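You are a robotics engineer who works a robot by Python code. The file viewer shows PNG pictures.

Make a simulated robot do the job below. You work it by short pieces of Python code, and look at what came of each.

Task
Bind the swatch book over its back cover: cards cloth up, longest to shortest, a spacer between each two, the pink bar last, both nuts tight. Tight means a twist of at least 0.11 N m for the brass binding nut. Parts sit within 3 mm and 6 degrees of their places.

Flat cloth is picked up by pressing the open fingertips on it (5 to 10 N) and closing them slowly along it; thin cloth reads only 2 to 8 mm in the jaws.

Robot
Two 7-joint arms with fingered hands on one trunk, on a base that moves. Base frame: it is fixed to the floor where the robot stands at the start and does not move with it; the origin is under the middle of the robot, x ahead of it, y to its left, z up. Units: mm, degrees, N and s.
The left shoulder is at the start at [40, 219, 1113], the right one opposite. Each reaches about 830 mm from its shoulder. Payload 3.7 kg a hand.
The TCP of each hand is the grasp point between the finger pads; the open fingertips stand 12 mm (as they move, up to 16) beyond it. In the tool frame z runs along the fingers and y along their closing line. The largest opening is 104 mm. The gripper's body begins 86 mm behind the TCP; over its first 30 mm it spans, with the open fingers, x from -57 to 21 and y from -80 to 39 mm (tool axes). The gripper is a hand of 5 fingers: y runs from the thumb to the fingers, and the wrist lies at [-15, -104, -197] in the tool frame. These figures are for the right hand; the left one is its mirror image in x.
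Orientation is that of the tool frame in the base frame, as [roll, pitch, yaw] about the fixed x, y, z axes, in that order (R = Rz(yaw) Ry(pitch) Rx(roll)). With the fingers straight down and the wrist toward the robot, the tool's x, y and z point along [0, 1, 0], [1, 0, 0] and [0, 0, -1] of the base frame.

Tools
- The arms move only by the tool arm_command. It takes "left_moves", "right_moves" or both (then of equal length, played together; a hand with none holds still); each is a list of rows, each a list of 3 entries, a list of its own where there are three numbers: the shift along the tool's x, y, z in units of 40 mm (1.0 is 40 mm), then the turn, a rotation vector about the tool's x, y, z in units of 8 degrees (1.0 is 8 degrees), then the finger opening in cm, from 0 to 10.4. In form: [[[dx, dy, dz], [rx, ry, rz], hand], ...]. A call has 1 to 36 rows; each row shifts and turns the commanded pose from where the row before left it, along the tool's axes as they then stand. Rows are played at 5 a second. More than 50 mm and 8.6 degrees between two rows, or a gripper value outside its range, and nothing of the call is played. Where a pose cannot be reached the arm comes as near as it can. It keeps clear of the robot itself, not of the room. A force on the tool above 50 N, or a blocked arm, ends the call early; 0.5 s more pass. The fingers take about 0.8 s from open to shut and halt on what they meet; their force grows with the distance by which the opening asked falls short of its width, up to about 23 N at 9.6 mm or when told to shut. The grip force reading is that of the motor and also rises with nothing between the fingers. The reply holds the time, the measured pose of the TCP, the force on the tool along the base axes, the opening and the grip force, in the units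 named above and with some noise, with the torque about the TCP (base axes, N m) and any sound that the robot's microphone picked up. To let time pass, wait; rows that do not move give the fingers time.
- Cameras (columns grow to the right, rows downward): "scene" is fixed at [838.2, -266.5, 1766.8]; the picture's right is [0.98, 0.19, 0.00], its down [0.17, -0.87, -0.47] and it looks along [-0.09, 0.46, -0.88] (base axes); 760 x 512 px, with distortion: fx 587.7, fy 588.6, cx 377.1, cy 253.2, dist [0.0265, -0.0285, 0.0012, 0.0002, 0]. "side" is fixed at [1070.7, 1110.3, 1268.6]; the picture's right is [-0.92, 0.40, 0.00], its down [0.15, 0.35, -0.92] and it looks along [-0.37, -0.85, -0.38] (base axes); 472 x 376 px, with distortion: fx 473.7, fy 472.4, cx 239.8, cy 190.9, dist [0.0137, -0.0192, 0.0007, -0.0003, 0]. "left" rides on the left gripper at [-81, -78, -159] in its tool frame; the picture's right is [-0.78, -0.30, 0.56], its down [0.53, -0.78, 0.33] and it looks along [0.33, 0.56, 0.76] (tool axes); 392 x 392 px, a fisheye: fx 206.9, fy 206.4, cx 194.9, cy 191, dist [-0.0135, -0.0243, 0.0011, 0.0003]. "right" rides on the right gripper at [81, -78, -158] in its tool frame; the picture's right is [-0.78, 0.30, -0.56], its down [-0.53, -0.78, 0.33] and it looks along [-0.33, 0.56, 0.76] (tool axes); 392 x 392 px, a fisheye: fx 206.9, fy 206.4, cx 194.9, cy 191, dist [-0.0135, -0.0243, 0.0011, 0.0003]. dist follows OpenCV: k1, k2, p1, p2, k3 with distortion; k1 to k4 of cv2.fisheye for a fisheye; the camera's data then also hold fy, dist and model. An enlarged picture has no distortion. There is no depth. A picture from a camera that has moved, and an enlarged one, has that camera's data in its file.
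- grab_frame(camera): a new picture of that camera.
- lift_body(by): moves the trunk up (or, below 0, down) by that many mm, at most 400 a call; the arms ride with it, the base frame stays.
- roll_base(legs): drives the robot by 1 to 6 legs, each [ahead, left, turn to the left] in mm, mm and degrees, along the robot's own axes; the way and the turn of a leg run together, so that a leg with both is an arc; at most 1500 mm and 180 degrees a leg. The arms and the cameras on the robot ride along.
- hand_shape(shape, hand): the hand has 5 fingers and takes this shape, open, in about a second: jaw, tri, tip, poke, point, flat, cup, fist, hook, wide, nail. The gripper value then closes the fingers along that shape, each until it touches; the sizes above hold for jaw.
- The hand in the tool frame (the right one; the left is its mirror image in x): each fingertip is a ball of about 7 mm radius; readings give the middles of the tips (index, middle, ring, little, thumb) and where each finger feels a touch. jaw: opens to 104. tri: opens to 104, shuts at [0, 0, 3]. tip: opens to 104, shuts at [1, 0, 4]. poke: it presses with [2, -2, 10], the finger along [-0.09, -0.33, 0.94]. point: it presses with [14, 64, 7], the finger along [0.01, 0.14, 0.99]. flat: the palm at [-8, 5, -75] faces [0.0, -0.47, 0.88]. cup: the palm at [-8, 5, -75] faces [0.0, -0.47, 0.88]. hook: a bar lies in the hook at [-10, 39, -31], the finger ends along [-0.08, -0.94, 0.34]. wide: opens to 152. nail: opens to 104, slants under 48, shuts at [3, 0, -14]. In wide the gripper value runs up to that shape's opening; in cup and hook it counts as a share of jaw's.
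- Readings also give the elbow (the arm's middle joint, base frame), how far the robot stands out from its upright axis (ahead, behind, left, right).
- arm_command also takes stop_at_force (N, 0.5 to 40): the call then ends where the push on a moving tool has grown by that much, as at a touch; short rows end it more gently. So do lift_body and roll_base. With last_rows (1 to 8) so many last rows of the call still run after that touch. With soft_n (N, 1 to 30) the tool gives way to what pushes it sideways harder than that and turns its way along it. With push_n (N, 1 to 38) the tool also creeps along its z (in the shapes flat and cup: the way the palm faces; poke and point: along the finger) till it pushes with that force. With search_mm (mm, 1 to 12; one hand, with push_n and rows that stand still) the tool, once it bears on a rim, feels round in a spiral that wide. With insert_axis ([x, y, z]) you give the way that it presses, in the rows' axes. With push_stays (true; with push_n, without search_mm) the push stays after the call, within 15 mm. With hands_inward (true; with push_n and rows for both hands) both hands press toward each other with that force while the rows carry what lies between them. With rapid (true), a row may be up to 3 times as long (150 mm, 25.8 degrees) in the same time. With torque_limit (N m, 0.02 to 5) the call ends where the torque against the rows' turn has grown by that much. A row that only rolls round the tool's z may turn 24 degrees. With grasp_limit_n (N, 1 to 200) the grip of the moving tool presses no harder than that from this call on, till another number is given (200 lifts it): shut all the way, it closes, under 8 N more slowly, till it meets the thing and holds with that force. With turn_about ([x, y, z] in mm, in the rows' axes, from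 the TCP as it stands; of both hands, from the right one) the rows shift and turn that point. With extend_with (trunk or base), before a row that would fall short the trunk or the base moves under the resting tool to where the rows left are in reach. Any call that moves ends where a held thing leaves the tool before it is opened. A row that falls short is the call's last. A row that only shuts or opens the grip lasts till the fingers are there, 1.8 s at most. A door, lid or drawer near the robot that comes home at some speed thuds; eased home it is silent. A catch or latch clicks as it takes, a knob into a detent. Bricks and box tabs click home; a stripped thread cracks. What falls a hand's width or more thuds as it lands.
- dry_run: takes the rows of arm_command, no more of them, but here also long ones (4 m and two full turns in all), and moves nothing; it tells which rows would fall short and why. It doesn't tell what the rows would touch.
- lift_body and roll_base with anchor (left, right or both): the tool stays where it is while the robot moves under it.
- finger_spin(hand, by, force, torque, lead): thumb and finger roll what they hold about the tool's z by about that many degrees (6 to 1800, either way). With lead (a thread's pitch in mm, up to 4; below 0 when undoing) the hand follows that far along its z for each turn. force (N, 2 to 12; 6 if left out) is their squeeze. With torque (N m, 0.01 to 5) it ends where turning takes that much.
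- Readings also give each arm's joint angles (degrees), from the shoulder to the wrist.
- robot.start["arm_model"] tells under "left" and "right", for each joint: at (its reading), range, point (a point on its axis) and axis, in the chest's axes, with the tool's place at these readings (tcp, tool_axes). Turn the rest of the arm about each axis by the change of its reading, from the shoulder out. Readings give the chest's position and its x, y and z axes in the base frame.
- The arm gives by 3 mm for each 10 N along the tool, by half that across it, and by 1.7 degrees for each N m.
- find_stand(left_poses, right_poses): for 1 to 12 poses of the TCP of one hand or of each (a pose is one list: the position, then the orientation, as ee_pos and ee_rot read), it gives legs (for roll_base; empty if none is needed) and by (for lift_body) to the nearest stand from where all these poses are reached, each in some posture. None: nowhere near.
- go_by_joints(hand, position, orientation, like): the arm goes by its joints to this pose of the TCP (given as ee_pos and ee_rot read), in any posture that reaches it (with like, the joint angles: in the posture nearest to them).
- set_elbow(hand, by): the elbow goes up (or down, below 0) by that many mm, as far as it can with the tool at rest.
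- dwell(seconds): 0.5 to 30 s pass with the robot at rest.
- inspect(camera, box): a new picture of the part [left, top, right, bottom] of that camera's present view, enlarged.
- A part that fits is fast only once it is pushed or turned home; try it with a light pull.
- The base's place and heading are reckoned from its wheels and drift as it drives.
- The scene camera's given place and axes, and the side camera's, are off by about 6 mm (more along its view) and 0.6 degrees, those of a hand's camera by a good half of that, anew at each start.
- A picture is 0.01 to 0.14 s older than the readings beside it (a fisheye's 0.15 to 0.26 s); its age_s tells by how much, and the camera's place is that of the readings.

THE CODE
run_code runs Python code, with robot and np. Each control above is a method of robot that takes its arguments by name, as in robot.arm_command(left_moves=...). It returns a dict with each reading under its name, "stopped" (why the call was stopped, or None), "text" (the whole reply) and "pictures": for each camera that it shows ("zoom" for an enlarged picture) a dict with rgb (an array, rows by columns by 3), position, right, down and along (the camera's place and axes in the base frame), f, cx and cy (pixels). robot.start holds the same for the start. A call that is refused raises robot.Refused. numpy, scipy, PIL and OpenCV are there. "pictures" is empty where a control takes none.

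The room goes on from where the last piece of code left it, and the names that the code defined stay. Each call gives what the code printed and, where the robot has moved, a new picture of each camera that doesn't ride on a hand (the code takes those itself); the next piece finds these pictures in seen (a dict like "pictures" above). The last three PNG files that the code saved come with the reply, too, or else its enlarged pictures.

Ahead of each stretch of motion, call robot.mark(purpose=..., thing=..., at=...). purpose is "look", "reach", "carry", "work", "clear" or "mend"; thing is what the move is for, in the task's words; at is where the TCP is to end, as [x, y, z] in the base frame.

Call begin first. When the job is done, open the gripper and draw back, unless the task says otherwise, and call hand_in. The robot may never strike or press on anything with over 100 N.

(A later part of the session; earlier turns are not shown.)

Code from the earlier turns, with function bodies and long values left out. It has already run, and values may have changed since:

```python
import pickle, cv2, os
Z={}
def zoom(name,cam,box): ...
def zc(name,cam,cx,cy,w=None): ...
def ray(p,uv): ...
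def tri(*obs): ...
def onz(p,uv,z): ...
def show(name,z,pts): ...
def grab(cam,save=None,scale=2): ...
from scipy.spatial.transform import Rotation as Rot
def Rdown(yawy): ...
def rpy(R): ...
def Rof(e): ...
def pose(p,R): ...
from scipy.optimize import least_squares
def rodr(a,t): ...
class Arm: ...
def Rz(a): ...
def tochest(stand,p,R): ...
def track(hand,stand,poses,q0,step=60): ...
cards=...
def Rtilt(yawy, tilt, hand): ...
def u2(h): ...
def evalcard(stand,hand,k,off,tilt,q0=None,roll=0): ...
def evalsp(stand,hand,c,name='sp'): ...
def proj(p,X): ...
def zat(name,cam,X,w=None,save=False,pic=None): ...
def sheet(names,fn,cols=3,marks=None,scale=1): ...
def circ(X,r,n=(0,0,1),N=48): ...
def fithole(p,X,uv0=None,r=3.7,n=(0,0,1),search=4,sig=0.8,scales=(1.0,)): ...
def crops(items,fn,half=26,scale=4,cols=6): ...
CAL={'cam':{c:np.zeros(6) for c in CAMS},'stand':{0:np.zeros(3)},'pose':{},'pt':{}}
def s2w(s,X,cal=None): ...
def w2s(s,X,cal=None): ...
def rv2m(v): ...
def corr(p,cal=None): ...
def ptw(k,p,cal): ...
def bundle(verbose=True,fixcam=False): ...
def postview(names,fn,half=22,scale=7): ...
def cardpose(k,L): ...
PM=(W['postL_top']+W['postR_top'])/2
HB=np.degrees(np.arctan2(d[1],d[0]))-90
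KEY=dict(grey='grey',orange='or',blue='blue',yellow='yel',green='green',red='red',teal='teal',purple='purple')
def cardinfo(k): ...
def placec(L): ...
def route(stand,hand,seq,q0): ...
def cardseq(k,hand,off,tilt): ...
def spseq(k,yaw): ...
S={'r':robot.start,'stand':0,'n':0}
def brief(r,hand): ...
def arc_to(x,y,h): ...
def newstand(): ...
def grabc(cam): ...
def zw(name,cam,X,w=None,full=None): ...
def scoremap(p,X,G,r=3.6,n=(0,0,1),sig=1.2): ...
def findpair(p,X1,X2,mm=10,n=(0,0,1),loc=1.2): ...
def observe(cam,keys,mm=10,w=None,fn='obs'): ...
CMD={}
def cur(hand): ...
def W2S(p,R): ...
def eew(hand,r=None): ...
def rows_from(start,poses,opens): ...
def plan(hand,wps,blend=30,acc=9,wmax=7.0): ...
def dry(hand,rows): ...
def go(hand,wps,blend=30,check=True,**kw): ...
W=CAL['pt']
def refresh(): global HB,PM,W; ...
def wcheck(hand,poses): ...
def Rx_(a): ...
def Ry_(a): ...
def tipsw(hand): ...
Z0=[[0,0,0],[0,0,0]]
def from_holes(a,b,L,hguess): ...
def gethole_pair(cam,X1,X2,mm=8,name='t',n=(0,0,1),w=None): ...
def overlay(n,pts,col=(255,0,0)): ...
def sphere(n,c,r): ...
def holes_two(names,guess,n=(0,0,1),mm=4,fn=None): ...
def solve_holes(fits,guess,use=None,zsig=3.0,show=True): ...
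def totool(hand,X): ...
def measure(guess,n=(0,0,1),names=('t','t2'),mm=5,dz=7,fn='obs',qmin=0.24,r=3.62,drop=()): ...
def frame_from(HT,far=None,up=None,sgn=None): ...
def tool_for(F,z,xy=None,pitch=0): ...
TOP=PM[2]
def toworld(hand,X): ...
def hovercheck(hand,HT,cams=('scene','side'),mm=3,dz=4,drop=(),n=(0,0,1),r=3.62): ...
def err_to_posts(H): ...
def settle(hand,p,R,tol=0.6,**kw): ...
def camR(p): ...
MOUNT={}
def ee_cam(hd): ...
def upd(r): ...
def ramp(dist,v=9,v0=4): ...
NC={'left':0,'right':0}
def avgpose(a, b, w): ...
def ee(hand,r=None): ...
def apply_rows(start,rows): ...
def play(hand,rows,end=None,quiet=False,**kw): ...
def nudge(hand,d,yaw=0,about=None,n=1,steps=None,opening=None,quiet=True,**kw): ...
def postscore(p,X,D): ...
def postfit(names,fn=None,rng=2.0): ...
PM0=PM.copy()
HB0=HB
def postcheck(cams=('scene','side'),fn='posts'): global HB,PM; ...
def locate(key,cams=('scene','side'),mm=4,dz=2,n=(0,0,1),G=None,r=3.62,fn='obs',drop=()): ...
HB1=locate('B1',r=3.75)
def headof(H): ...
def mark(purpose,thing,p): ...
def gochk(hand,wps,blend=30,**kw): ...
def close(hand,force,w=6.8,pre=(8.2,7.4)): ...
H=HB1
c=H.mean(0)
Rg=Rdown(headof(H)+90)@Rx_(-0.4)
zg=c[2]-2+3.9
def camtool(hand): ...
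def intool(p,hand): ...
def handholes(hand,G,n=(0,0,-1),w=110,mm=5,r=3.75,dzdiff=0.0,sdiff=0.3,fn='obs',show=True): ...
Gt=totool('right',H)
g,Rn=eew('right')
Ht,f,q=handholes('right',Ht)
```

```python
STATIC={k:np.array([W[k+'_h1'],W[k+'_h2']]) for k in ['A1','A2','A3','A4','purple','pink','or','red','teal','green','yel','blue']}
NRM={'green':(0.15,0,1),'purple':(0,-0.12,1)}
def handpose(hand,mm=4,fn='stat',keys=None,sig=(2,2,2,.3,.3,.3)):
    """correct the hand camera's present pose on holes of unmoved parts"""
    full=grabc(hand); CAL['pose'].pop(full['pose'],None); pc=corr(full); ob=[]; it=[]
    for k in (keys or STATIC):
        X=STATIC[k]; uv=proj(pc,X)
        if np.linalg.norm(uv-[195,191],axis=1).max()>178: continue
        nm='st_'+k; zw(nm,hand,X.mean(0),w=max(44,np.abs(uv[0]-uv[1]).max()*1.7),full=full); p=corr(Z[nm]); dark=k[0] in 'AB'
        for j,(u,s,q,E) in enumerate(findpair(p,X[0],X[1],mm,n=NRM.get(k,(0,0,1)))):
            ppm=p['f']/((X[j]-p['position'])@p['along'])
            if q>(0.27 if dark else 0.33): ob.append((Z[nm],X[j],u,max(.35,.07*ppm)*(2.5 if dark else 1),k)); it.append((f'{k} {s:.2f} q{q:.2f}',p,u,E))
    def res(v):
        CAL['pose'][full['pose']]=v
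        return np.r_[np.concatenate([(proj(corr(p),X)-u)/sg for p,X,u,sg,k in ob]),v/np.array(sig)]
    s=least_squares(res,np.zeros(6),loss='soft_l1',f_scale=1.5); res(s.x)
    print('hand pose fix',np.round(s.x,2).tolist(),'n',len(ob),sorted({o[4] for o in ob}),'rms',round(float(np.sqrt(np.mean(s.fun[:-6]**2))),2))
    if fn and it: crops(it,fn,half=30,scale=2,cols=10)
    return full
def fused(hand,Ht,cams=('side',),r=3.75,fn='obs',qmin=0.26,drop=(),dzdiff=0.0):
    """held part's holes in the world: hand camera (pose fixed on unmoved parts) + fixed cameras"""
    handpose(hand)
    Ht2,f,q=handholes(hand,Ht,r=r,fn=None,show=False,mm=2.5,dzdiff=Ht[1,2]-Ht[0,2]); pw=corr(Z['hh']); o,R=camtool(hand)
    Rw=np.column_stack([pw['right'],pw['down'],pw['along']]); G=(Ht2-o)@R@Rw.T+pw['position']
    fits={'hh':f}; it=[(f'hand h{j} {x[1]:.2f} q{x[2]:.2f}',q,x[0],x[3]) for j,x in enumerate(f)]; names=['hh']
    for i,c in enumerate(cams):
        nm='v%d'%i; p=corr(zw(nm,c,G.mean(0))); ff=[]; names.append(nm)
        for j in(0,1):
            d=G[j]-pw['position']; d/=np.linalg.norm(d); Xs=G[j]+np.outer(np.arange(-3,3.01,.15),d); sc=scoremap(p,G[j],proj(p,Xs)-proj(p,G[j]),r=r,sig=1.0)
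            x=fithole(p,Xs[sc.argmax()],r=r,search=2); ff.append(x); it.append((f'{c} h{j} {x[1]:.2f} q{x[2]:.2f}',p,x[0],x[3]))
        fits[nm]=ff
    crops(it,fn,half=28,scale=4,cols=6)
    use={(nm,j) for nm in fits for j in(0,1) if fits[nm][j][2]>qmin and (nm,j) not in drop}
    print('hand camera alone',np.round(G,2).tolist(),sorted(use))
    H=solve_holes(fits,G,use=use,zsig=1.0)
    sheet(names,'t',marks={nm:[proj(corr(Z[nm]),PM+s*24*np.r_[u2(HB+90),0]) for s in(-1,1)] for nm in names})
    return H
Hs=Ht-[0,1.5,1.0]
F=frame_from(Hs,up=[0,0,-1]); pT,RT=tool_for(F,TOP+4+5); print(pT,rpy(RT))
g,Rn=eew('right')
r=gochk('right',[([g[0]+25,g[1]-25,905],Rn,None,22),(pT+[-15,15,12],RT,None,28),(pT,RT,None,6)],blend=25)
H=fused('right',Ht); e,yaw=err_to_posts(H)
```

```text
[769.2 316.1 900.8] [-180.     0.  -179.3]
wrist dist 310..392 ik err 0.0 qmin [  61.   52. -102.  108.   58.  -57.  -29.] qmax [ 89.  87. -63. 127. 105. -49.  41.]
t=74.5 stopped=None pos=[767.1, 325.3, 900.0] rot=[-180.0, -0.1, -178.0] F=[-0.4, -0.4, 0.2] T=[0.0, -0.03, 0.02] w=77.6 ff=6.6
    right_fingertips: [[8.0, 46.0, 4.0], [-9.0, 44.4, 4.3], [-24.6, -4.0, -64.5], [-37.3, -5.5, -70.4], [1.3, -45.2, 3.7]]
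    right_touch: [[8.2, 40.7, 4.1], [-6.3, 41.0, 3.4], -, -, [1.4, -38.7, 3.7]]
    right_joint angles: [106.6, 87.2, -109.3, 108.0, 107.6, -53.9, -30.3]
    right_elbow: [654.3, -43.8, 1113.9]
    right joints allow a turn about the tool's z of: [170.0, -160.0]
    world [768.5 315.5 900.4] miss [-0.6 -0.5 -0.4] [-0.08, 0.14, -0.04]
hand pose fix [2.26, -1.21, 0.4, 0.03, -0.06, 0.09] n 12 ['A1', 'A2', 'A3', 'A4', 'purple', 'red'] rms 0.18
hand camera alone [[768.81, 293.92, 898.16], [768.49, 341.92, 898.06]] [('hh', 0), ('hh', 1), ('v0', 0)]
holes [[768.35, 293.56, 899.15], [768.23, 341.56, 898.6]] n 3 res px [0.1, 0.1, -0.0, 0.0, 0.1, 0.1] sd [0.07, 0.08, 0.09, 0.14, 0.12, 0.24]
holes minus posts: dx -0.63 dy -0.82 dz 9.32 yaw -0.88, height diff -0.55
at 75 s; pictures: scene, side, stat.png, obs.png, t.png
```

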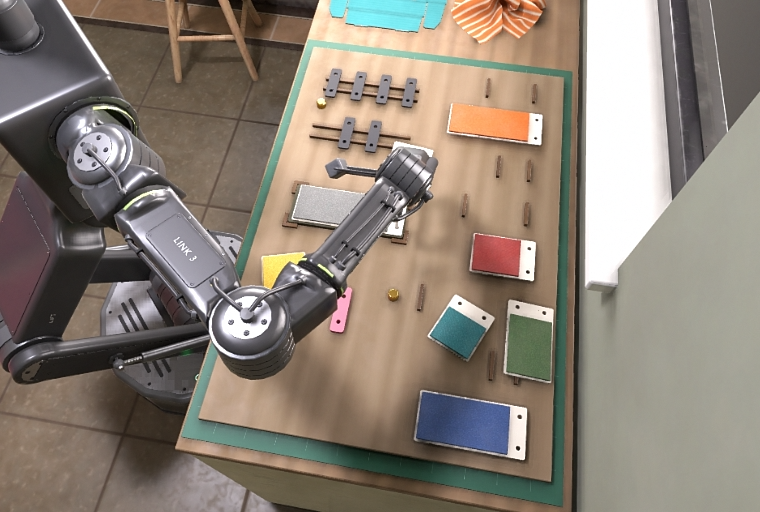

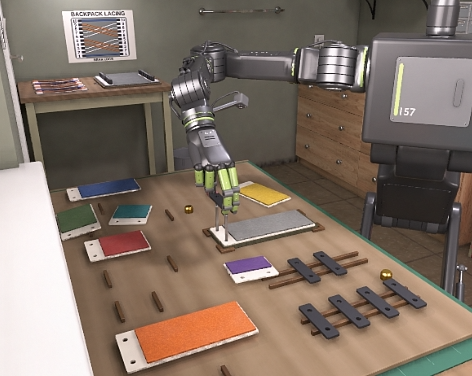

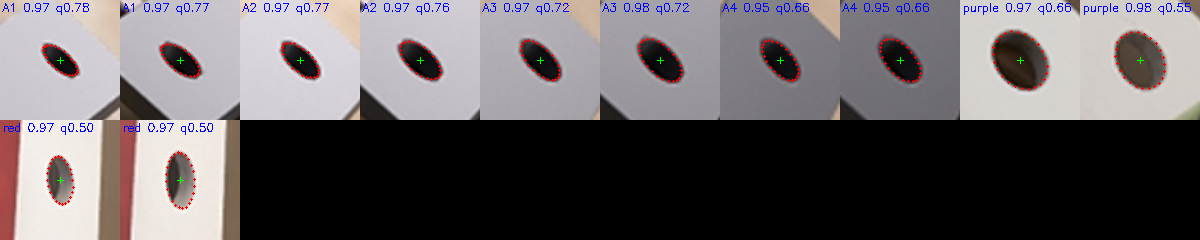

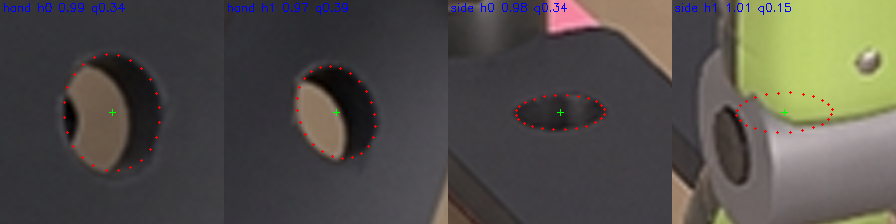

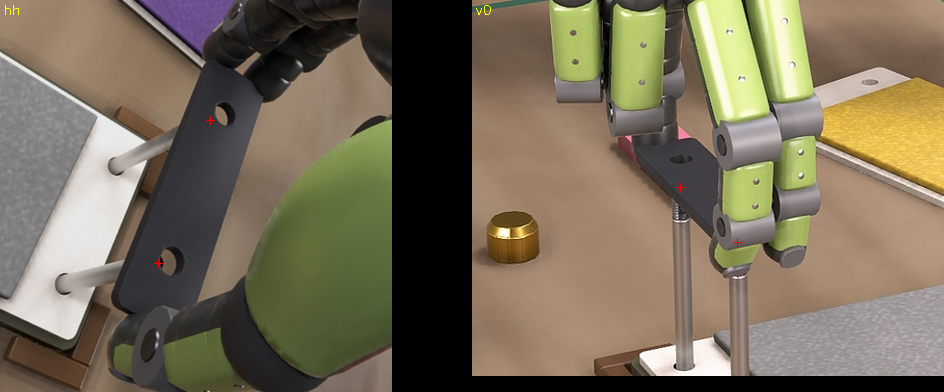

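```python
r=nudge('right',[-e[0],-e[1],-4.0],-yaw,H.mean(0),n=2)
H=fused('right',Ht); e,yaw=err_to_posts(H)
```

```text
hand pose fix [1.18, -0.71, 0.5, -0.0, 0.04, 0.03] n 12 ['A1', 'A2', 'A3', 'A4', 'purple', 'red'] rms 0.27
hand camera alone [[770.45, 295.46, 895.84], [768.93, 343.44, 895.73]] [('hh', 0), ('hh', 1), ('v0', 0)]
holes [[770.16, 295.19, 896.53], [768.74, 343.17, 896.12]] n 3 res px [0.1, 0.1, -0.0, 0.0, 0.3, 0.1] sd [0.07, 0.08, 0.09, 0.14, 0.13, 0.25]
holes minus posts: dx 0.53 dy 0.80 dz 6.77 yaw 0.67, height diff -0.41
at 75 s; pictures: scene, side, stat.png, obs.png, t.png
```

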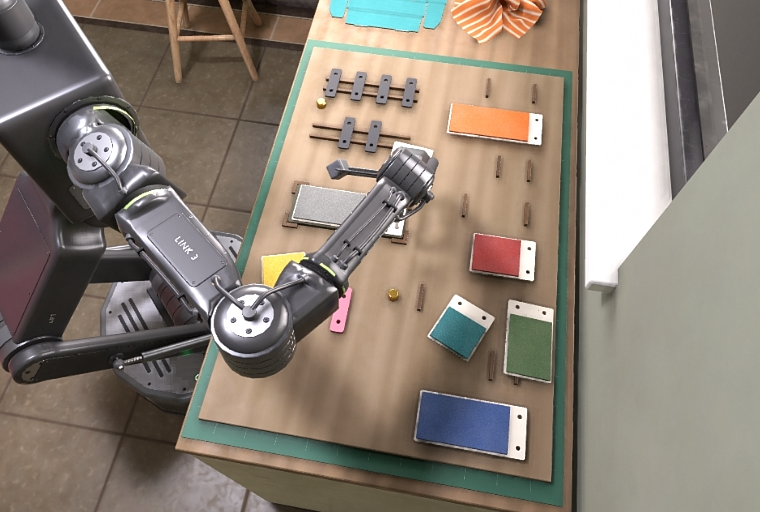

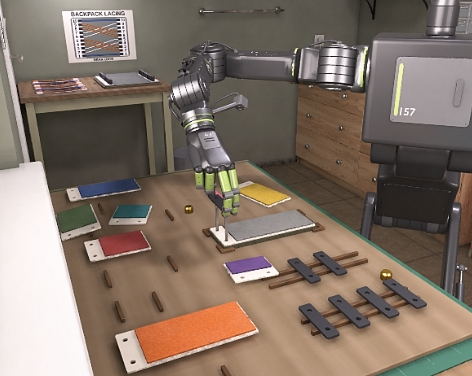

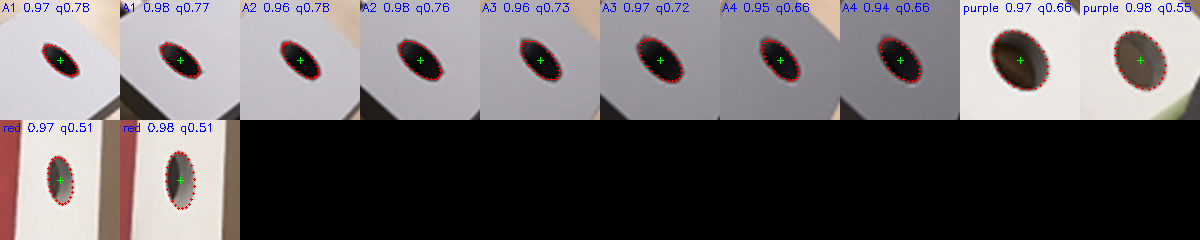

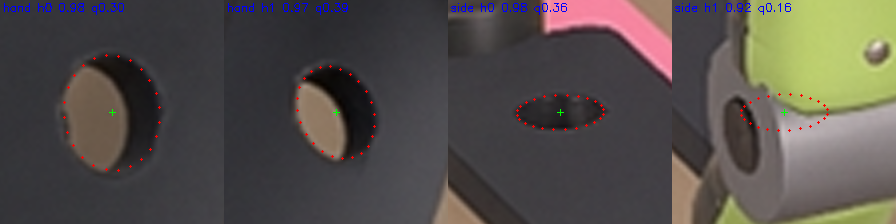

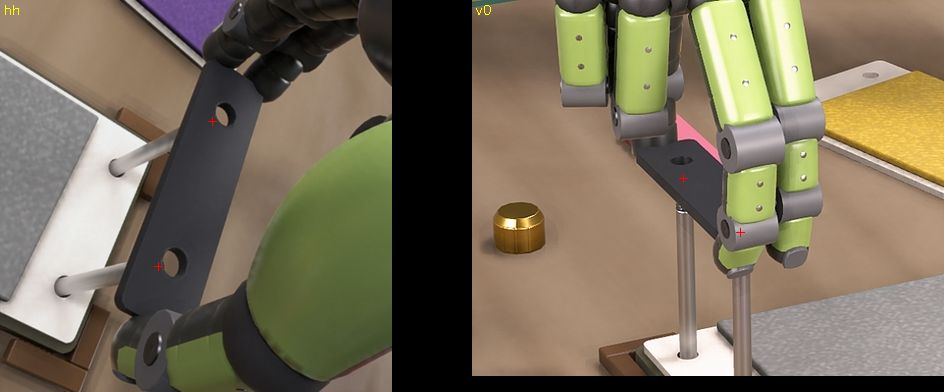

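```python
r=nudge('right',[-e[0]*.55,-e[1]*.55,-14],-yaw*.55,H.mean(0),steps=[.1,.25,.45,.7,1],quiet=False,stop_at_force=3)
def peek(hand,X=None,cams=('side',),w=120):
    X=eew(hand)[0] if X is None else X; zw('hh',hand,X,w=w); ns=['hh']
    for i,c in enumerate(cams): zw('v%d'%i,c,X); ns.append('v%d'%i)
    sheet(ns,'t')
peek('right')
```

```text
t=76.6 stopped=None pos=[766.5, 324.2, 881.6] rot=[-180.0, -0.1, -177.5] F=[0.3, 0.5, -0.1] T=[-0.02, 0.02, 0.01] w=76.4 ff=7.4
    right_fingertips: [[8.0, 46.0, 4.0], [-9.0, 44.4, 4.3], [-24.6, -4.0, -64.5], [-37.3, -5.5, -70.4], [-0.7, -44.2, 2.8]]
    right_touch: [[8.4, 41.0, 3.9], [-7.2, 41.5, 4.6], -, -, [0.3, -38.7, 3.1]]
    right_joint angles: [104.2, 86.8, -110.4, 107.4, 107.7, -51.1, -32.2]
    right_elbow: [656.9, -41.0, 1111.5]
    right joints allow a turn about the tool's z of: [170.0, -160.0]
    world [768.2 314.6 881.9] miss [-1.1 -1.8 -1.2] [-0.09, 0.11, 0.05]
at 77 s; pictures: scene, side, t.png
```

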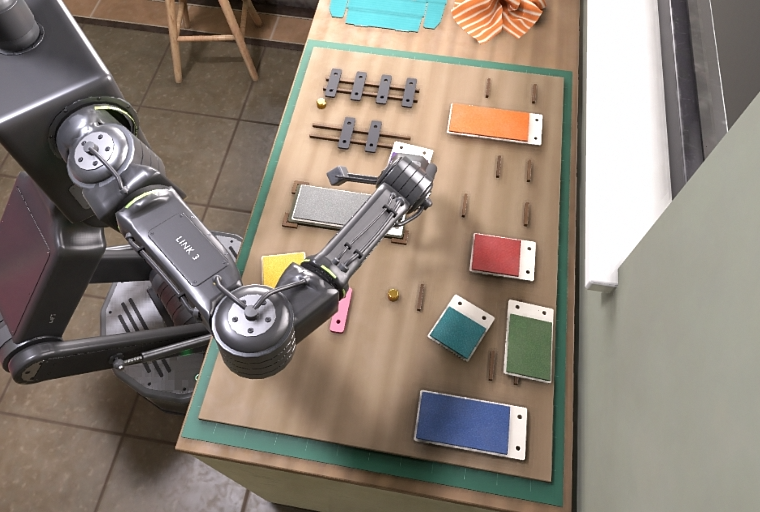

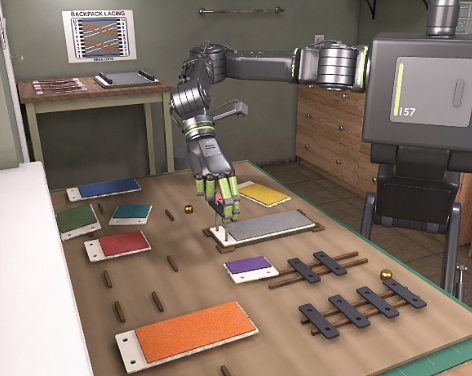

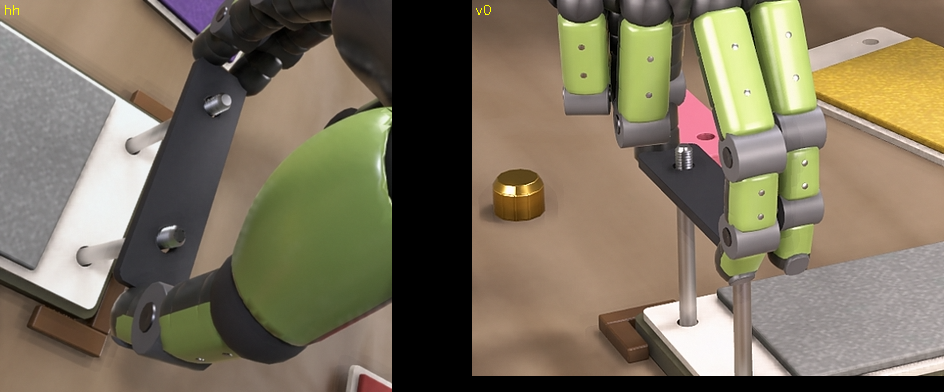

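```python
r=nudge('right',[0,0,-49],steps=ramp(49),quiet=False,stop_at_force=3.5)
peek('right'); os.replace('t.png','t1.png')
mark('clear','first spacer',[*PM[:2],915])
r=play('right',[Z0+[8.2],Z0+[9.2]],quiet=True)
g,Rn=eew('right')
r=gochk('right',[(g+[0,0,85],Rn,9.2,25)],quiet=True)
zw('v0','side',[*PM[:2],840]); zw('v1','right',[*PM[:2],830],w=100); sheet(['v0','v1'],'t2')
postcheck(('side',))
```

```text
t=79.2 stopped=None pos=[766.8, 325.2, 834.5] rot=[179.9, -0.1, -177.4] F=[0.1, -0.3, -0.5] T=[0.0, 0.01, -0.01] w=76.3 ff=7.0
    right_fingertips: [[8.0, 46.0, 4.0], [-9.0, 44.4, 4.3], [-24.6, -4.0, -64.5], [-37.3, -5.5, -70.4], [-0.7, -44.2, 2.8]]
    right_touch: [[7.5, 41.1, 3.4], [-6.9, 41.1, 3.6], -, -, [-0.2, -38.7, 2.6]]
    right_joint angles: [97.7, 85.1, -113.6, 105.8, 107.8, -42.1, -36.1]
    right_elbow: [660.8, -38.7, 1112.0]
    right joints allow a turn about the tool's z of: [170.0, -160.0]
    world [768.8 315.8 834.7] miss [-0.3 -0.3  0.8] [-0.03, 0.12, 0.1]
wrist dist 393..400 ik err 0.0 qmin [  76.   85. -101.  106.  106.  -59.  -35.] qmax [ 87.  87. -75. 108. 107. -44. -29.]
posts moved [[0.0, -0.2], [0.0, -0.3]]
at 82 s; pictures: scene, side, t1.png, t2.png, posts.png
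```

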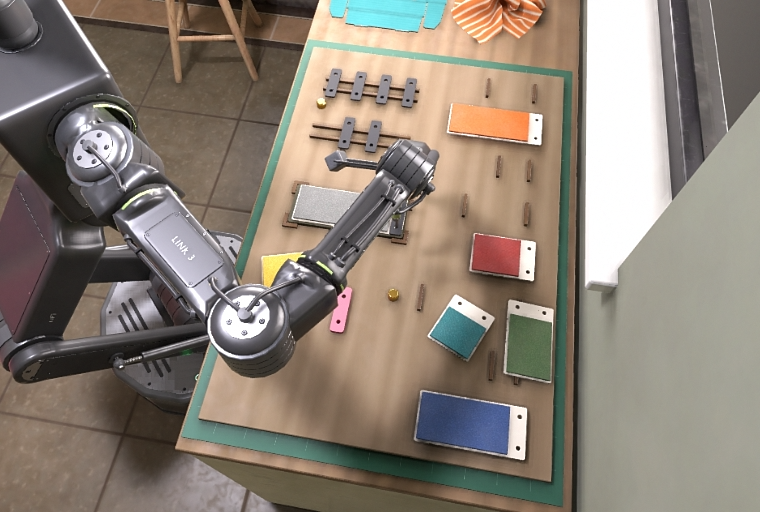

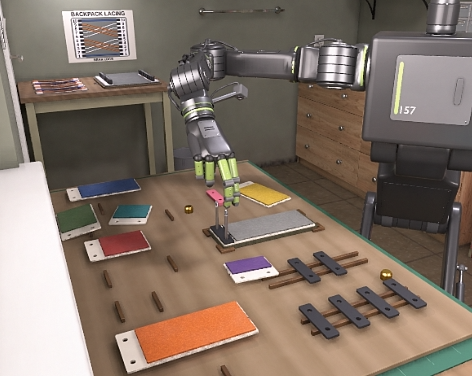

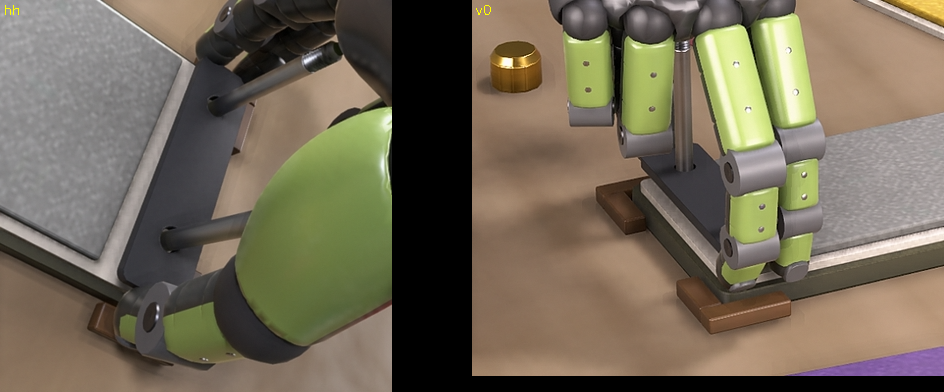

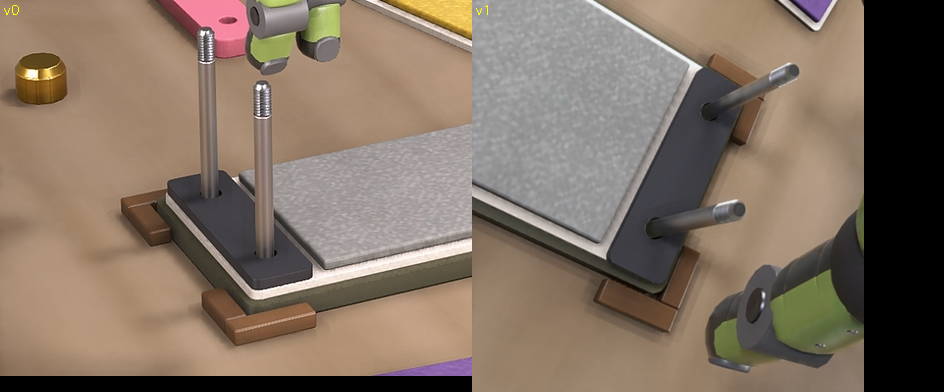

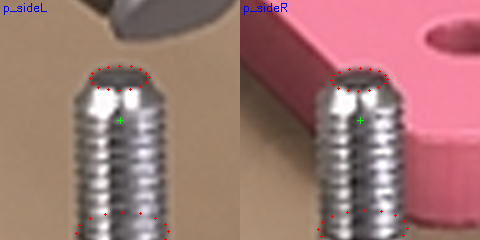

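```python
PM=PM0.copy(); HB=HB0
def basew():
    c=np.array(S['r']['chest position']); ax=S['r']['chest axes'][0]; return s2w(S['stand'],c),np.degrees(np.arctan2(ax[1],ax[0]))+CAL['stand'][S['stand']][2]
def leg_to(p0,h0,x,y,h):
    D=(Rz(-h0)@[x-p0[0],y-p0[1],0])[:2]; th=np.radians(h-h0)
    V=np.eye(2) if abs(th)<1e-4 else np.array([[np.sin(th),-(1-np.cos(th))],[1-np.cos(th),np.sin(th)]])/th
    a=np.linalg.solve(V,D); return [float(a[0]),float(a[1]),float(h-h0)]
def drive(*stops):
    p,h=basew(); legs=[]
    for x,y,hh in stops: legs.append(leg_to(p,h,x,y,hh)); p,h=(x,y),hh
    r=upd(robot.roll_base(legs=legs)); S['n']+=1; CMD.clear(); NC.update(left=0,right=0); newstand()
    print('drive',np.round(legs,1).tolist(),r['stopped'],r['robot x, y, heading'],r['stands out']); return r
def absorb(full,gain=1.0):
    """move the planar part of a hand pose fix into the stand's drift"""
    v=CAL['pose'][full['pose']].copy(); s=S['stand']; o=np.array(full['position']); want=s2w(s,o+gain*np.r_[v[:2],0])
    CAL['stand'][s][2]+=gain*v[5]; CAL['stand'][s][:2]+=(want-s2w(s,o))[:2]; CAL['pose'][full['pose']]=v-gain*np.array([v[0],v[1],0,0,0,v[5]])
    print('stand',s,np.round(CAL['stand'][s],2).tolist(),'base',basew())
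def calstand(hand,mm=12):
    absorb(handpose(hand,mm=mm,sig=(15,15,2,.3,.3,2))); absorb(handpose(hand,mm=3))
def shoulder(st,hand): return np.array([st[0],st[1]])+(Rz(st[2])@[38.3,-219 if hand=='right' else 219,0])[:2]
print(basew()); st=(209,330,58); sh=shoulder(st,'right')
c,h,L=cards['orange']; print(c,h,sh,np.linalg.norm(np.r_[c-5*u2(h)+[15,-104]-sh,1024-1112]))
mark('reach','orange card (2nd longest)',[*(c-5*u2(h)),826])
r=drive(st); calstand('right')
```

```text
(array([ 214.8,  267.7, 1112.3]), np.float64(46.048955271696244))
[926.3 576.4] 1.1721084188562827 [415.  246.4] 574.8615585153673
drive [[45.7, 43.0, 12.0]] None [204.2, 322.4, 60.1] [552.0, 373.0, 556.0, 596.0]
hand pose fix [3.03, -5.06, 1.07, 0.05, 0.14, -0.39] n 9 ['A1', 'A2', 'A3', 'A4', 'or', 'purple'] rms 0.2
stand 2 [5.3, 1.5, -1.67] base (array([ 211.9,  328.4, 1112.8]), np.float64(58.31516727108389))
hand pose fix [-0.17, 0.21, 1.34, -0.01, 0.13, -0.02] n 9 ['A1', 'A2', 'A3', 'A4', 'or', 'purple'] rms 0.33
stand 2 [5.11, 1.91, -1.69] base (array([ 211.7,  328.8, 1112.8]), np.float64(58.292672687099895))
at 84 s; pictures: scene, side, stat.png
```

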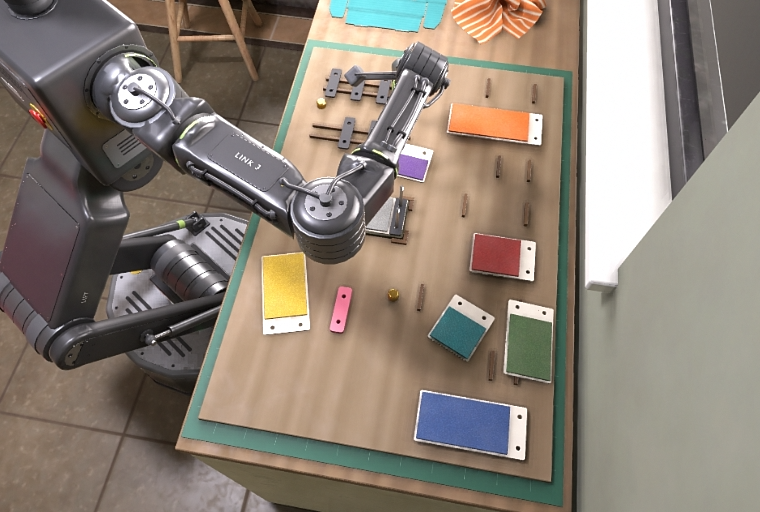

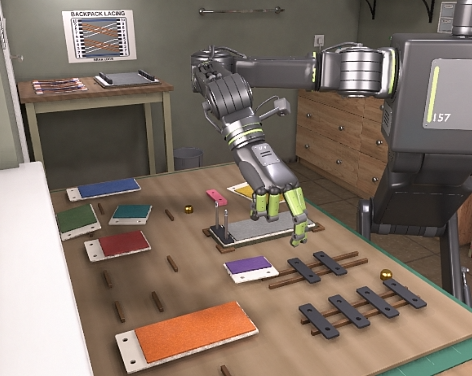

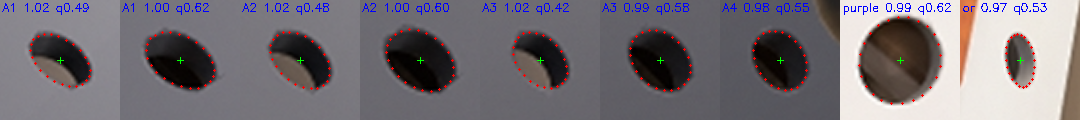

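```python
def truepose(hand,**kw):
    full=handpose(hand,**kw); pw=corr(full); o,R=camtool(hand); Rt=np.column_stack([pw['right'],pw['down'],pw['along']])@R.T
    return pw['position']-Rt@o,Rt,full
def cardgrip(key,L,hand,off=6):
    Hh=STATIC[key][::-1]; h=headof(Hh)
    if abs((h-cards[[k for k in KEY if KEY[k]==key][0]][1]+180)%360-180)>90: h+=180; Hh=Hh[::-1]
    c=Hh.mean(0); return np.r_[c[:2]-(L/2-12.5+off)*u2(h),c[2]-1.5+4.0],h,Hh
gp,h,Hh=cardgrip('or',191,'right'); Rg=Rdown(h+90)@Rx_(-0.4); print(gp,h)
r=gochk('right',[(gp+[-12,-6,45],Rg,9.2,30),(gp,Rg,9.1,10)],blend=25)
tp,tR,full=truepose('right'); print('true minus aim',tp-gp,np.round(Rot.from_matrix(tR@Rg.T).as_rotvec(degrees=True),2))
peek('right',gp)
```

```text
[919.8 576.3 825.5] 1.172108418856297
wrist dist 398..572 ik err 0.0 qmin [ 61.  54. -96.  49.  95. -64. -50.] qmax [ 96.  86. -50. 106. 108. -57. -30.]
t=87.1 stopped=None pos=[908.7, 594.2, 826.1] rot=[179.6, 0.1, -177.2] F=[-0.2, 0.2, -0.5] T=[-0.01, 0.03, -0.01] w=90.1 ff=0.1
    right_fingertips: [[8.9, 52.9, 4.0], [-9.0, 51.8, 3.4], [-25.2, -7.2, -56.2], [-36.6, -8.2, -62.1], [0.3, -52.5, 3.8]]
    right_joint angles: [83.0, 57.7, -98.8, 48.9, 128.4, -51.3, -56.7]
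    right_elbow: [731.9, 281.7, 1092.0]
    right joints allow a turn about the tool's z of: [30.0, -20.0]
    world [920.5 575.4 826.4] miss [ 0.8 -0.8  0.9] [-0.0, -0.03, -0.05]
hand pose fix [-1.1, 1.52, 1.25, 0.06, 0.01, 0.12] n 3 ['A4', 'or'] rms 0.13
true minus aim [-1.5  1.3  2.5] [0.1 0.1 0.1]
at 87 s; pictures: scene, side, stat.png, t.png
```

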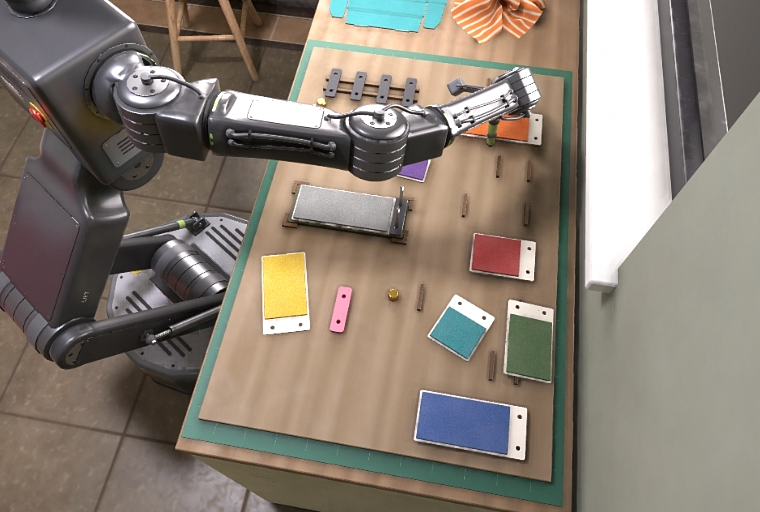

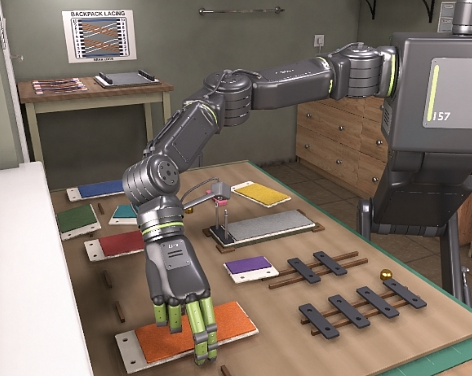

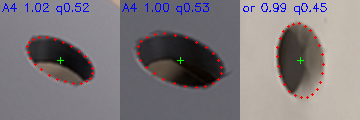

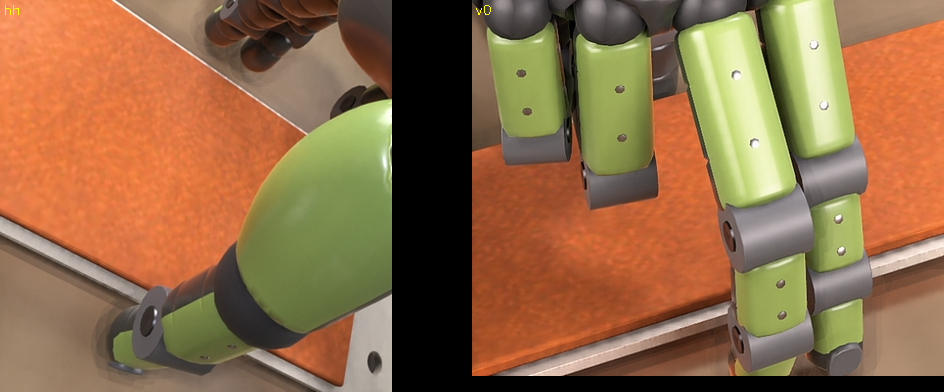

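```python
r=nudge('right',[1,-0.8,-1.9])
r=close('right',10)
mark('carry','orange card (2nd longest)',[*(PM[:2]-89*u2(HB)),835])
r=nudge('right',[0,0,25],steps=[.08,.25,.55,.85,1],quiet=False)
G=Hh+[0,0,25]
zw('t','scene',G.mean(0)); zw('t2','side',G.mean(0)); H,fits=measure(G,mm=5,dz=8); sheet(['t','t2'],'t')
HT=totool('right',H); print(HT)
del STATIC['or']
```

```text
t=89.5 stopped=None pos=[908.6, 595.1, 823.4] rot=[179.6, 0.1, -177.2] F=[0.3, 0.5, 0.6] T=[0.0, -0.03, -0.01] w=77.8 ff=9.9
    right_mean force: [-0.1, -0.03, 0.31]
    right_fingertips: [[8.6, 46.3, 4.0], [-9.1, 45.9, 3.5], [-24.5, -6.0, -63.4], [-36.2, -5.9, -69.8], [0.7, -44.4, 4.5]]
    right_touch: [[8.8, 41.7, 2.8], [-8.5, 40.7, 3.4], -, -, [0.2, -39.1, 2.4]]
    right_joint angles: [82.6, 57.5, -98.5, 48.4, 128.6, -51.3, -57.2]
    right_elbow: [731.2, 282.2, 1090.8]
    right joints allow a turn about the tool's z of: [30.0, -20.0]
    world [920.8 575.8 823.9] miss [-0.2  0.5 -0. ] [-0.01, -0.05, -0.02]
t=90.9 stopped=None pos=[910.0, 593.6, 848.9] rot=[179.6, 0.1, -177.2] F=[0.0, -0.4, -1.1] T=[0.04, 0.04, -0.03] w=77.3 ff=10.0
    right_fingertips: [[8.6, 46.3, 4.0], [-9.1, 46.5, 4.0], [-25.2, -5.2, -65.0], [-37.0, -6.1, -70.3], [0.8, -43.6, 2.9]]
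    right_touch: [[9.7, 40.2, 3.0], [-8.6, 39.9, 4.2], -, -, [1.2, -39.4, 1.9]]
    right_joint angles: [85.6, 58.8, -98.4, 50.3, 126.2, -53.4, -54.5]
    right_elbow: [728.3, 277.2, 1100.2]
    right joints allow a turn about the tool's z of: [150.0, -20.0]
    world [922.2 574.  848.3] miss [ 1.2 -1.4 -0.7] [-0.04, -0.02, 0.02]
holes [[1009.39, 558.12, 843.36], [1008.44, 606.11, 842.97]] n 4 res px [0.3, 0.1, 0.3, 0.1, 0.2, -0.0, 0.2, -0.0] sd [0.06, 0.07, 0.08, 0.05, 0.07, 0.08]
[[-86.9 -17.7   4.9]
 [-86.9  30.3   5.6]]
at 91 s; pictures: scene, side, obs.png, t.png
```

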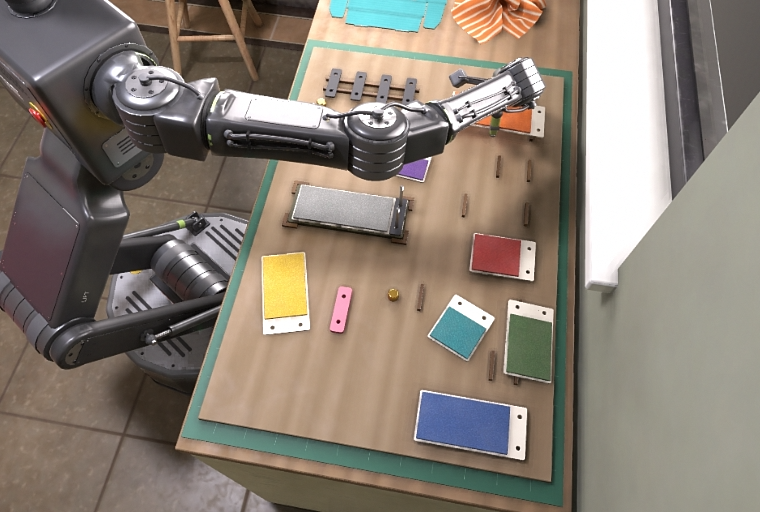

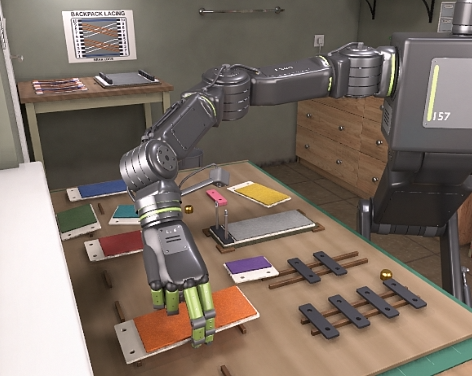

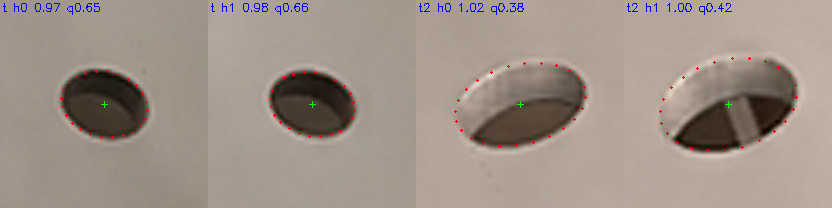

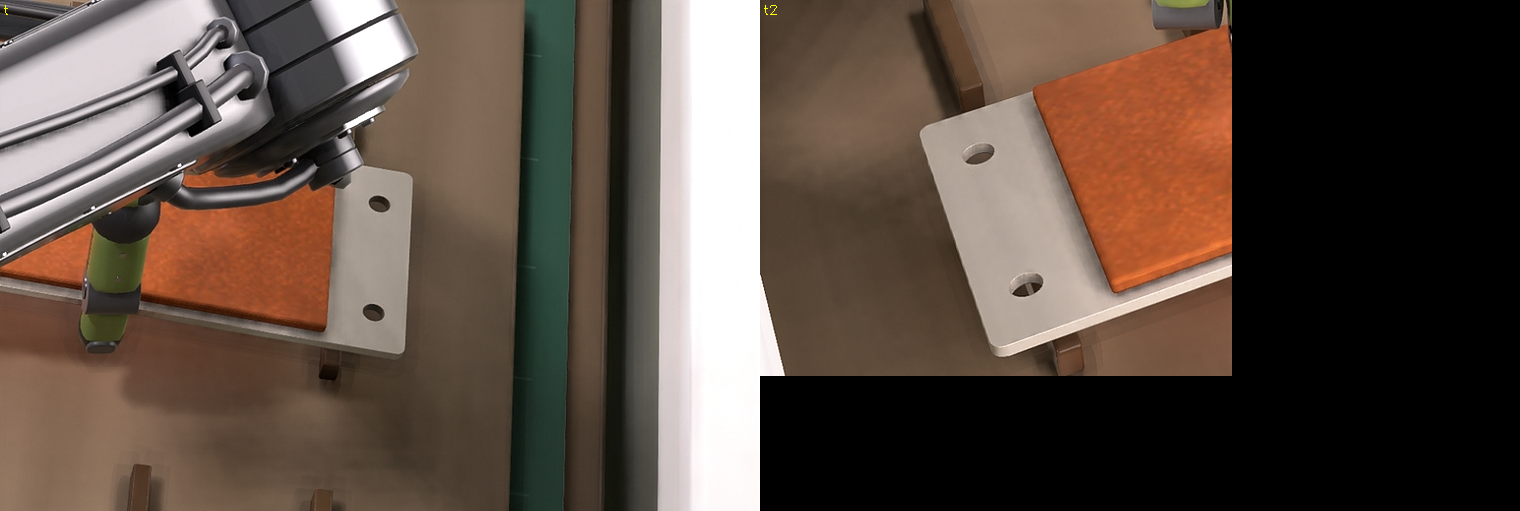

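```python
HTn=HT-[0,1.5,0]
F=frame_from(HTn,far=[0,3.5,1.5]); pT,RT=tool_for(F,TOP+3+9); print(pT,rpy(RT))
g,Rn=eew('right')
r=gochk('right',[([g[0]-50,g[1]-55,915],Rn,None,22),(pT+[15,18,14],RT,None,26),(pT,RT,None,6)],blend=30)
H,fits=hovercheck('right',HT,mm=6,dz=8); e,yaw=err_to_posts(H); print(totool('right',H))
```

```text
[682.  311.8 903. ] [ 179.2    2.5 -178.8]
wrist dist 275..564 ik err 0.0 qmin [ 60.  60. -90.  53. 104. -62. -51.] qmax [ 81. 129. -62. 134. 117. -45. -30.]
t=96.1 stopped=None pos=[678.1, 323.9, 903.7] rot=[178.9, 2.4, -177.3] F=[-0.2, 0.3, -0.7] T=[0.01, 0.01, 0.0] w=78.7 ff=9.3
    right_fingertips: [[8.6, 46.3, 4.0], [-9.1, 46.5, 4.0], [-24.8, -4.1, -64.9], [-37.0, -6.1, -70.3], [1.5, -43.7, 4.1]]
    right_touch: [[8.5, 41.1, 2.7], [-9.0, 41.0, 4.1], -, -, [1.4, -38.1, 1.8]]
    right_joint angles: [104.2, 130.0, -99.1, 133.6, 102.2, -63.5, -32.6]
    right_elbow: [543.8, -36.8, 1060.5]
    right joints allow a turn about the tool's z of: [20.0, -140.0]
    world [683.  311.6 904.1] miss [ 1.  -0.1  1.1] [0.23, 0.15, -0.07]
holes [[770.48, 293.86, 902.59], [769.75, 341.85, 902.67]] n 4 res px [-0.2, -0.1, -0.1, -0.1, -0.2, 0.0, -0.1, 0.1] sd [0.07, 0.08, 0.09, 0.07, 0.08, 0.09]
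holes minus posts: dx 1.25 dy -0.58 dz 13.07 yaw -0.28, height diff 0.08
[[-87.  -19.5   4.6]
 [-87.2  28.5   5.4]]
at 96 s; pictures: scene, side, obs.png, t.png
```

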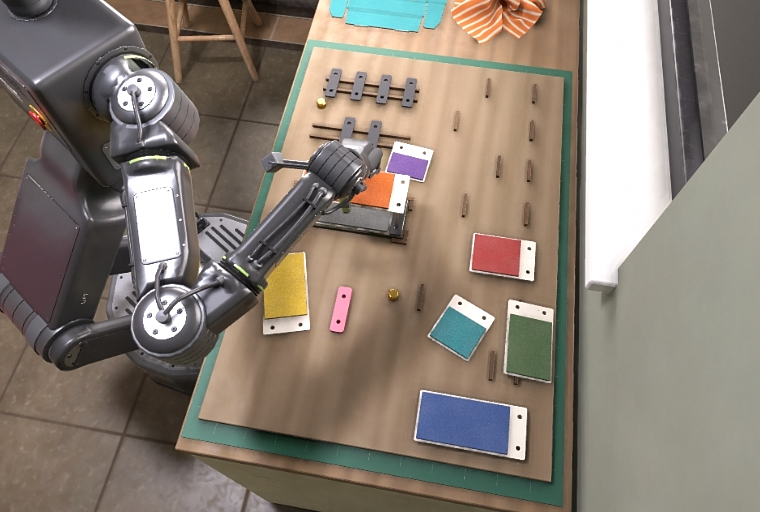

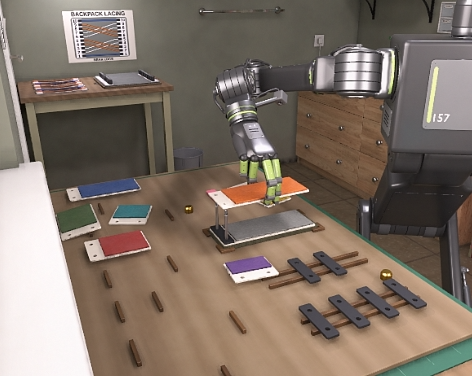

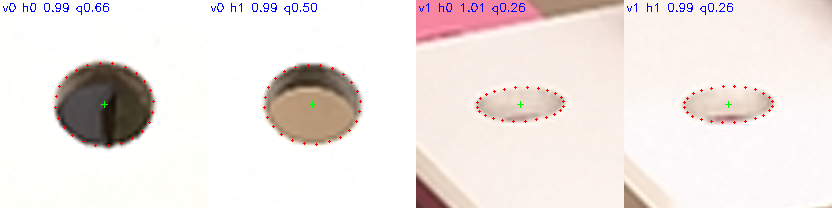

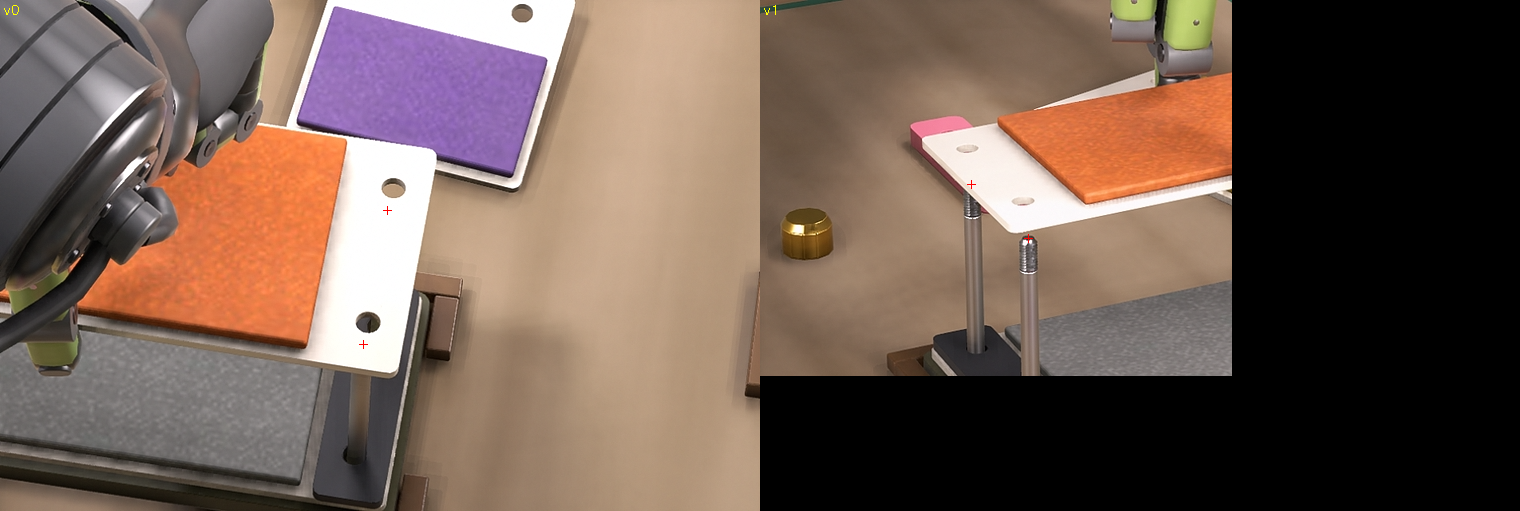

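```python
def worst(e,yaw): return np.hypot(abs(e[0])+abs(np.radians(yaw))*24,e[1])
def enter(hand,H,meas,thick,tol=1.15,depth=13):
    e,yaw=err_to_posts(H)
    for i in range(4):
        gap=e[2]-thick
        if gap<3.0 and worst(e,yaw)<tol: break
        g=0.85 if worst(e,yaw)>2 else 0.7
        nudge(hand,[-e[0]*g,-e[1]*g,-max(0,gap-1.8)],-yaw*g*(abs(yaw)>.3),H.mean(0),steps=[.5,1] if gap>4 else [1])
        H=meas(H-[e[0]*g,e[1]*g,max(0,gap-1.8)]); e,yaw=err_to_posts(H)
    else:
        print('not aligned'); return None,H
    dz=e[2]-thick+depth
    r=nudge(hand,[-e[0]*.5,-e[1]*.5,-dz],0,steps=[.12,.27,.47,.72,1],stop_at_force=3,quiet=False)
    return r,H-[e[0]*.5,e[1]*.5,dz]
def meas_fixed(G,**kw):
    for i,c in enumerate(('scene','side')): zw('v%d'%i,c,G.mean(0)-[0,0,4])
    return measure(G,names=['v0','v1'],mm=2.5,dz=3,qmin=0.2,**kw)[0]
r,H=enter('right',H,meas_fixed,3)
zw('v0','scene',H.mean(0)); zw('v1','side',H.mean(0)-[30,0,0]); sheet(['v0','v1'],'t',marks={n:list(proj(corr(Z[n]),H)) for n in('v0','v1')}); print(H)
```

```text
holes minus posts: dx 1.25 dy -0.58 dz 13.07 yaw -0.28, height diff 0.08
holes [[769.84, 294.87, 893.54], [769.02, 342.85, 893.55]] n 4 res px [0.2, 0.2, 0.2, 0.1, 0.3, -0.1, 0.2, -0.0] sd [0.07, 0.08, 0.09, 0.07, 0.08, 0.09]
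holes minus posts: dx 0.56 dy 0.43 dz 3.99 yaw -0.16, height diff 0.01
t=98.3 stopped=None pos=[676.6, 323.1, 879.5] rot=[178.9, 2.4, -177.2] F=[-0.7, 1.1, -0.7] T=[0.01, -0.01, 0.01] w=76.7 ff=9.8
    right_fingertips: [[8.8, 43.7, 4.0], [-7.8, 45.8, 3.1], [-24.8, -4.1, -64.9], [-37.0, -6.1, -70.3], [0.2, -44.9, 3.0]]
    right_touch: [[7.9, 40.1, 2.2], [-8.2, 41.1, 3.5], -, -, [-0.1, -39.2, 2.7]]
    right_joint angles: [103.4, 130.6, -104.1, 133.5, 99.5, -59.3, -34.6]
    right_elbow: [540.3, -38.5, 1063.8]
    right joints allow a turn about the tool's z of: [20.0, -190.0]
    world [681.2 310.5 879.7] miss [ 0.3 -1.5 -1.1] [0.16, 0.11, -0.02]
[[769.6 294.7 879.5]
 [768.7 342.6 879.6]]
at 98 s; pictures: scene, side, obs.png, t.png
```

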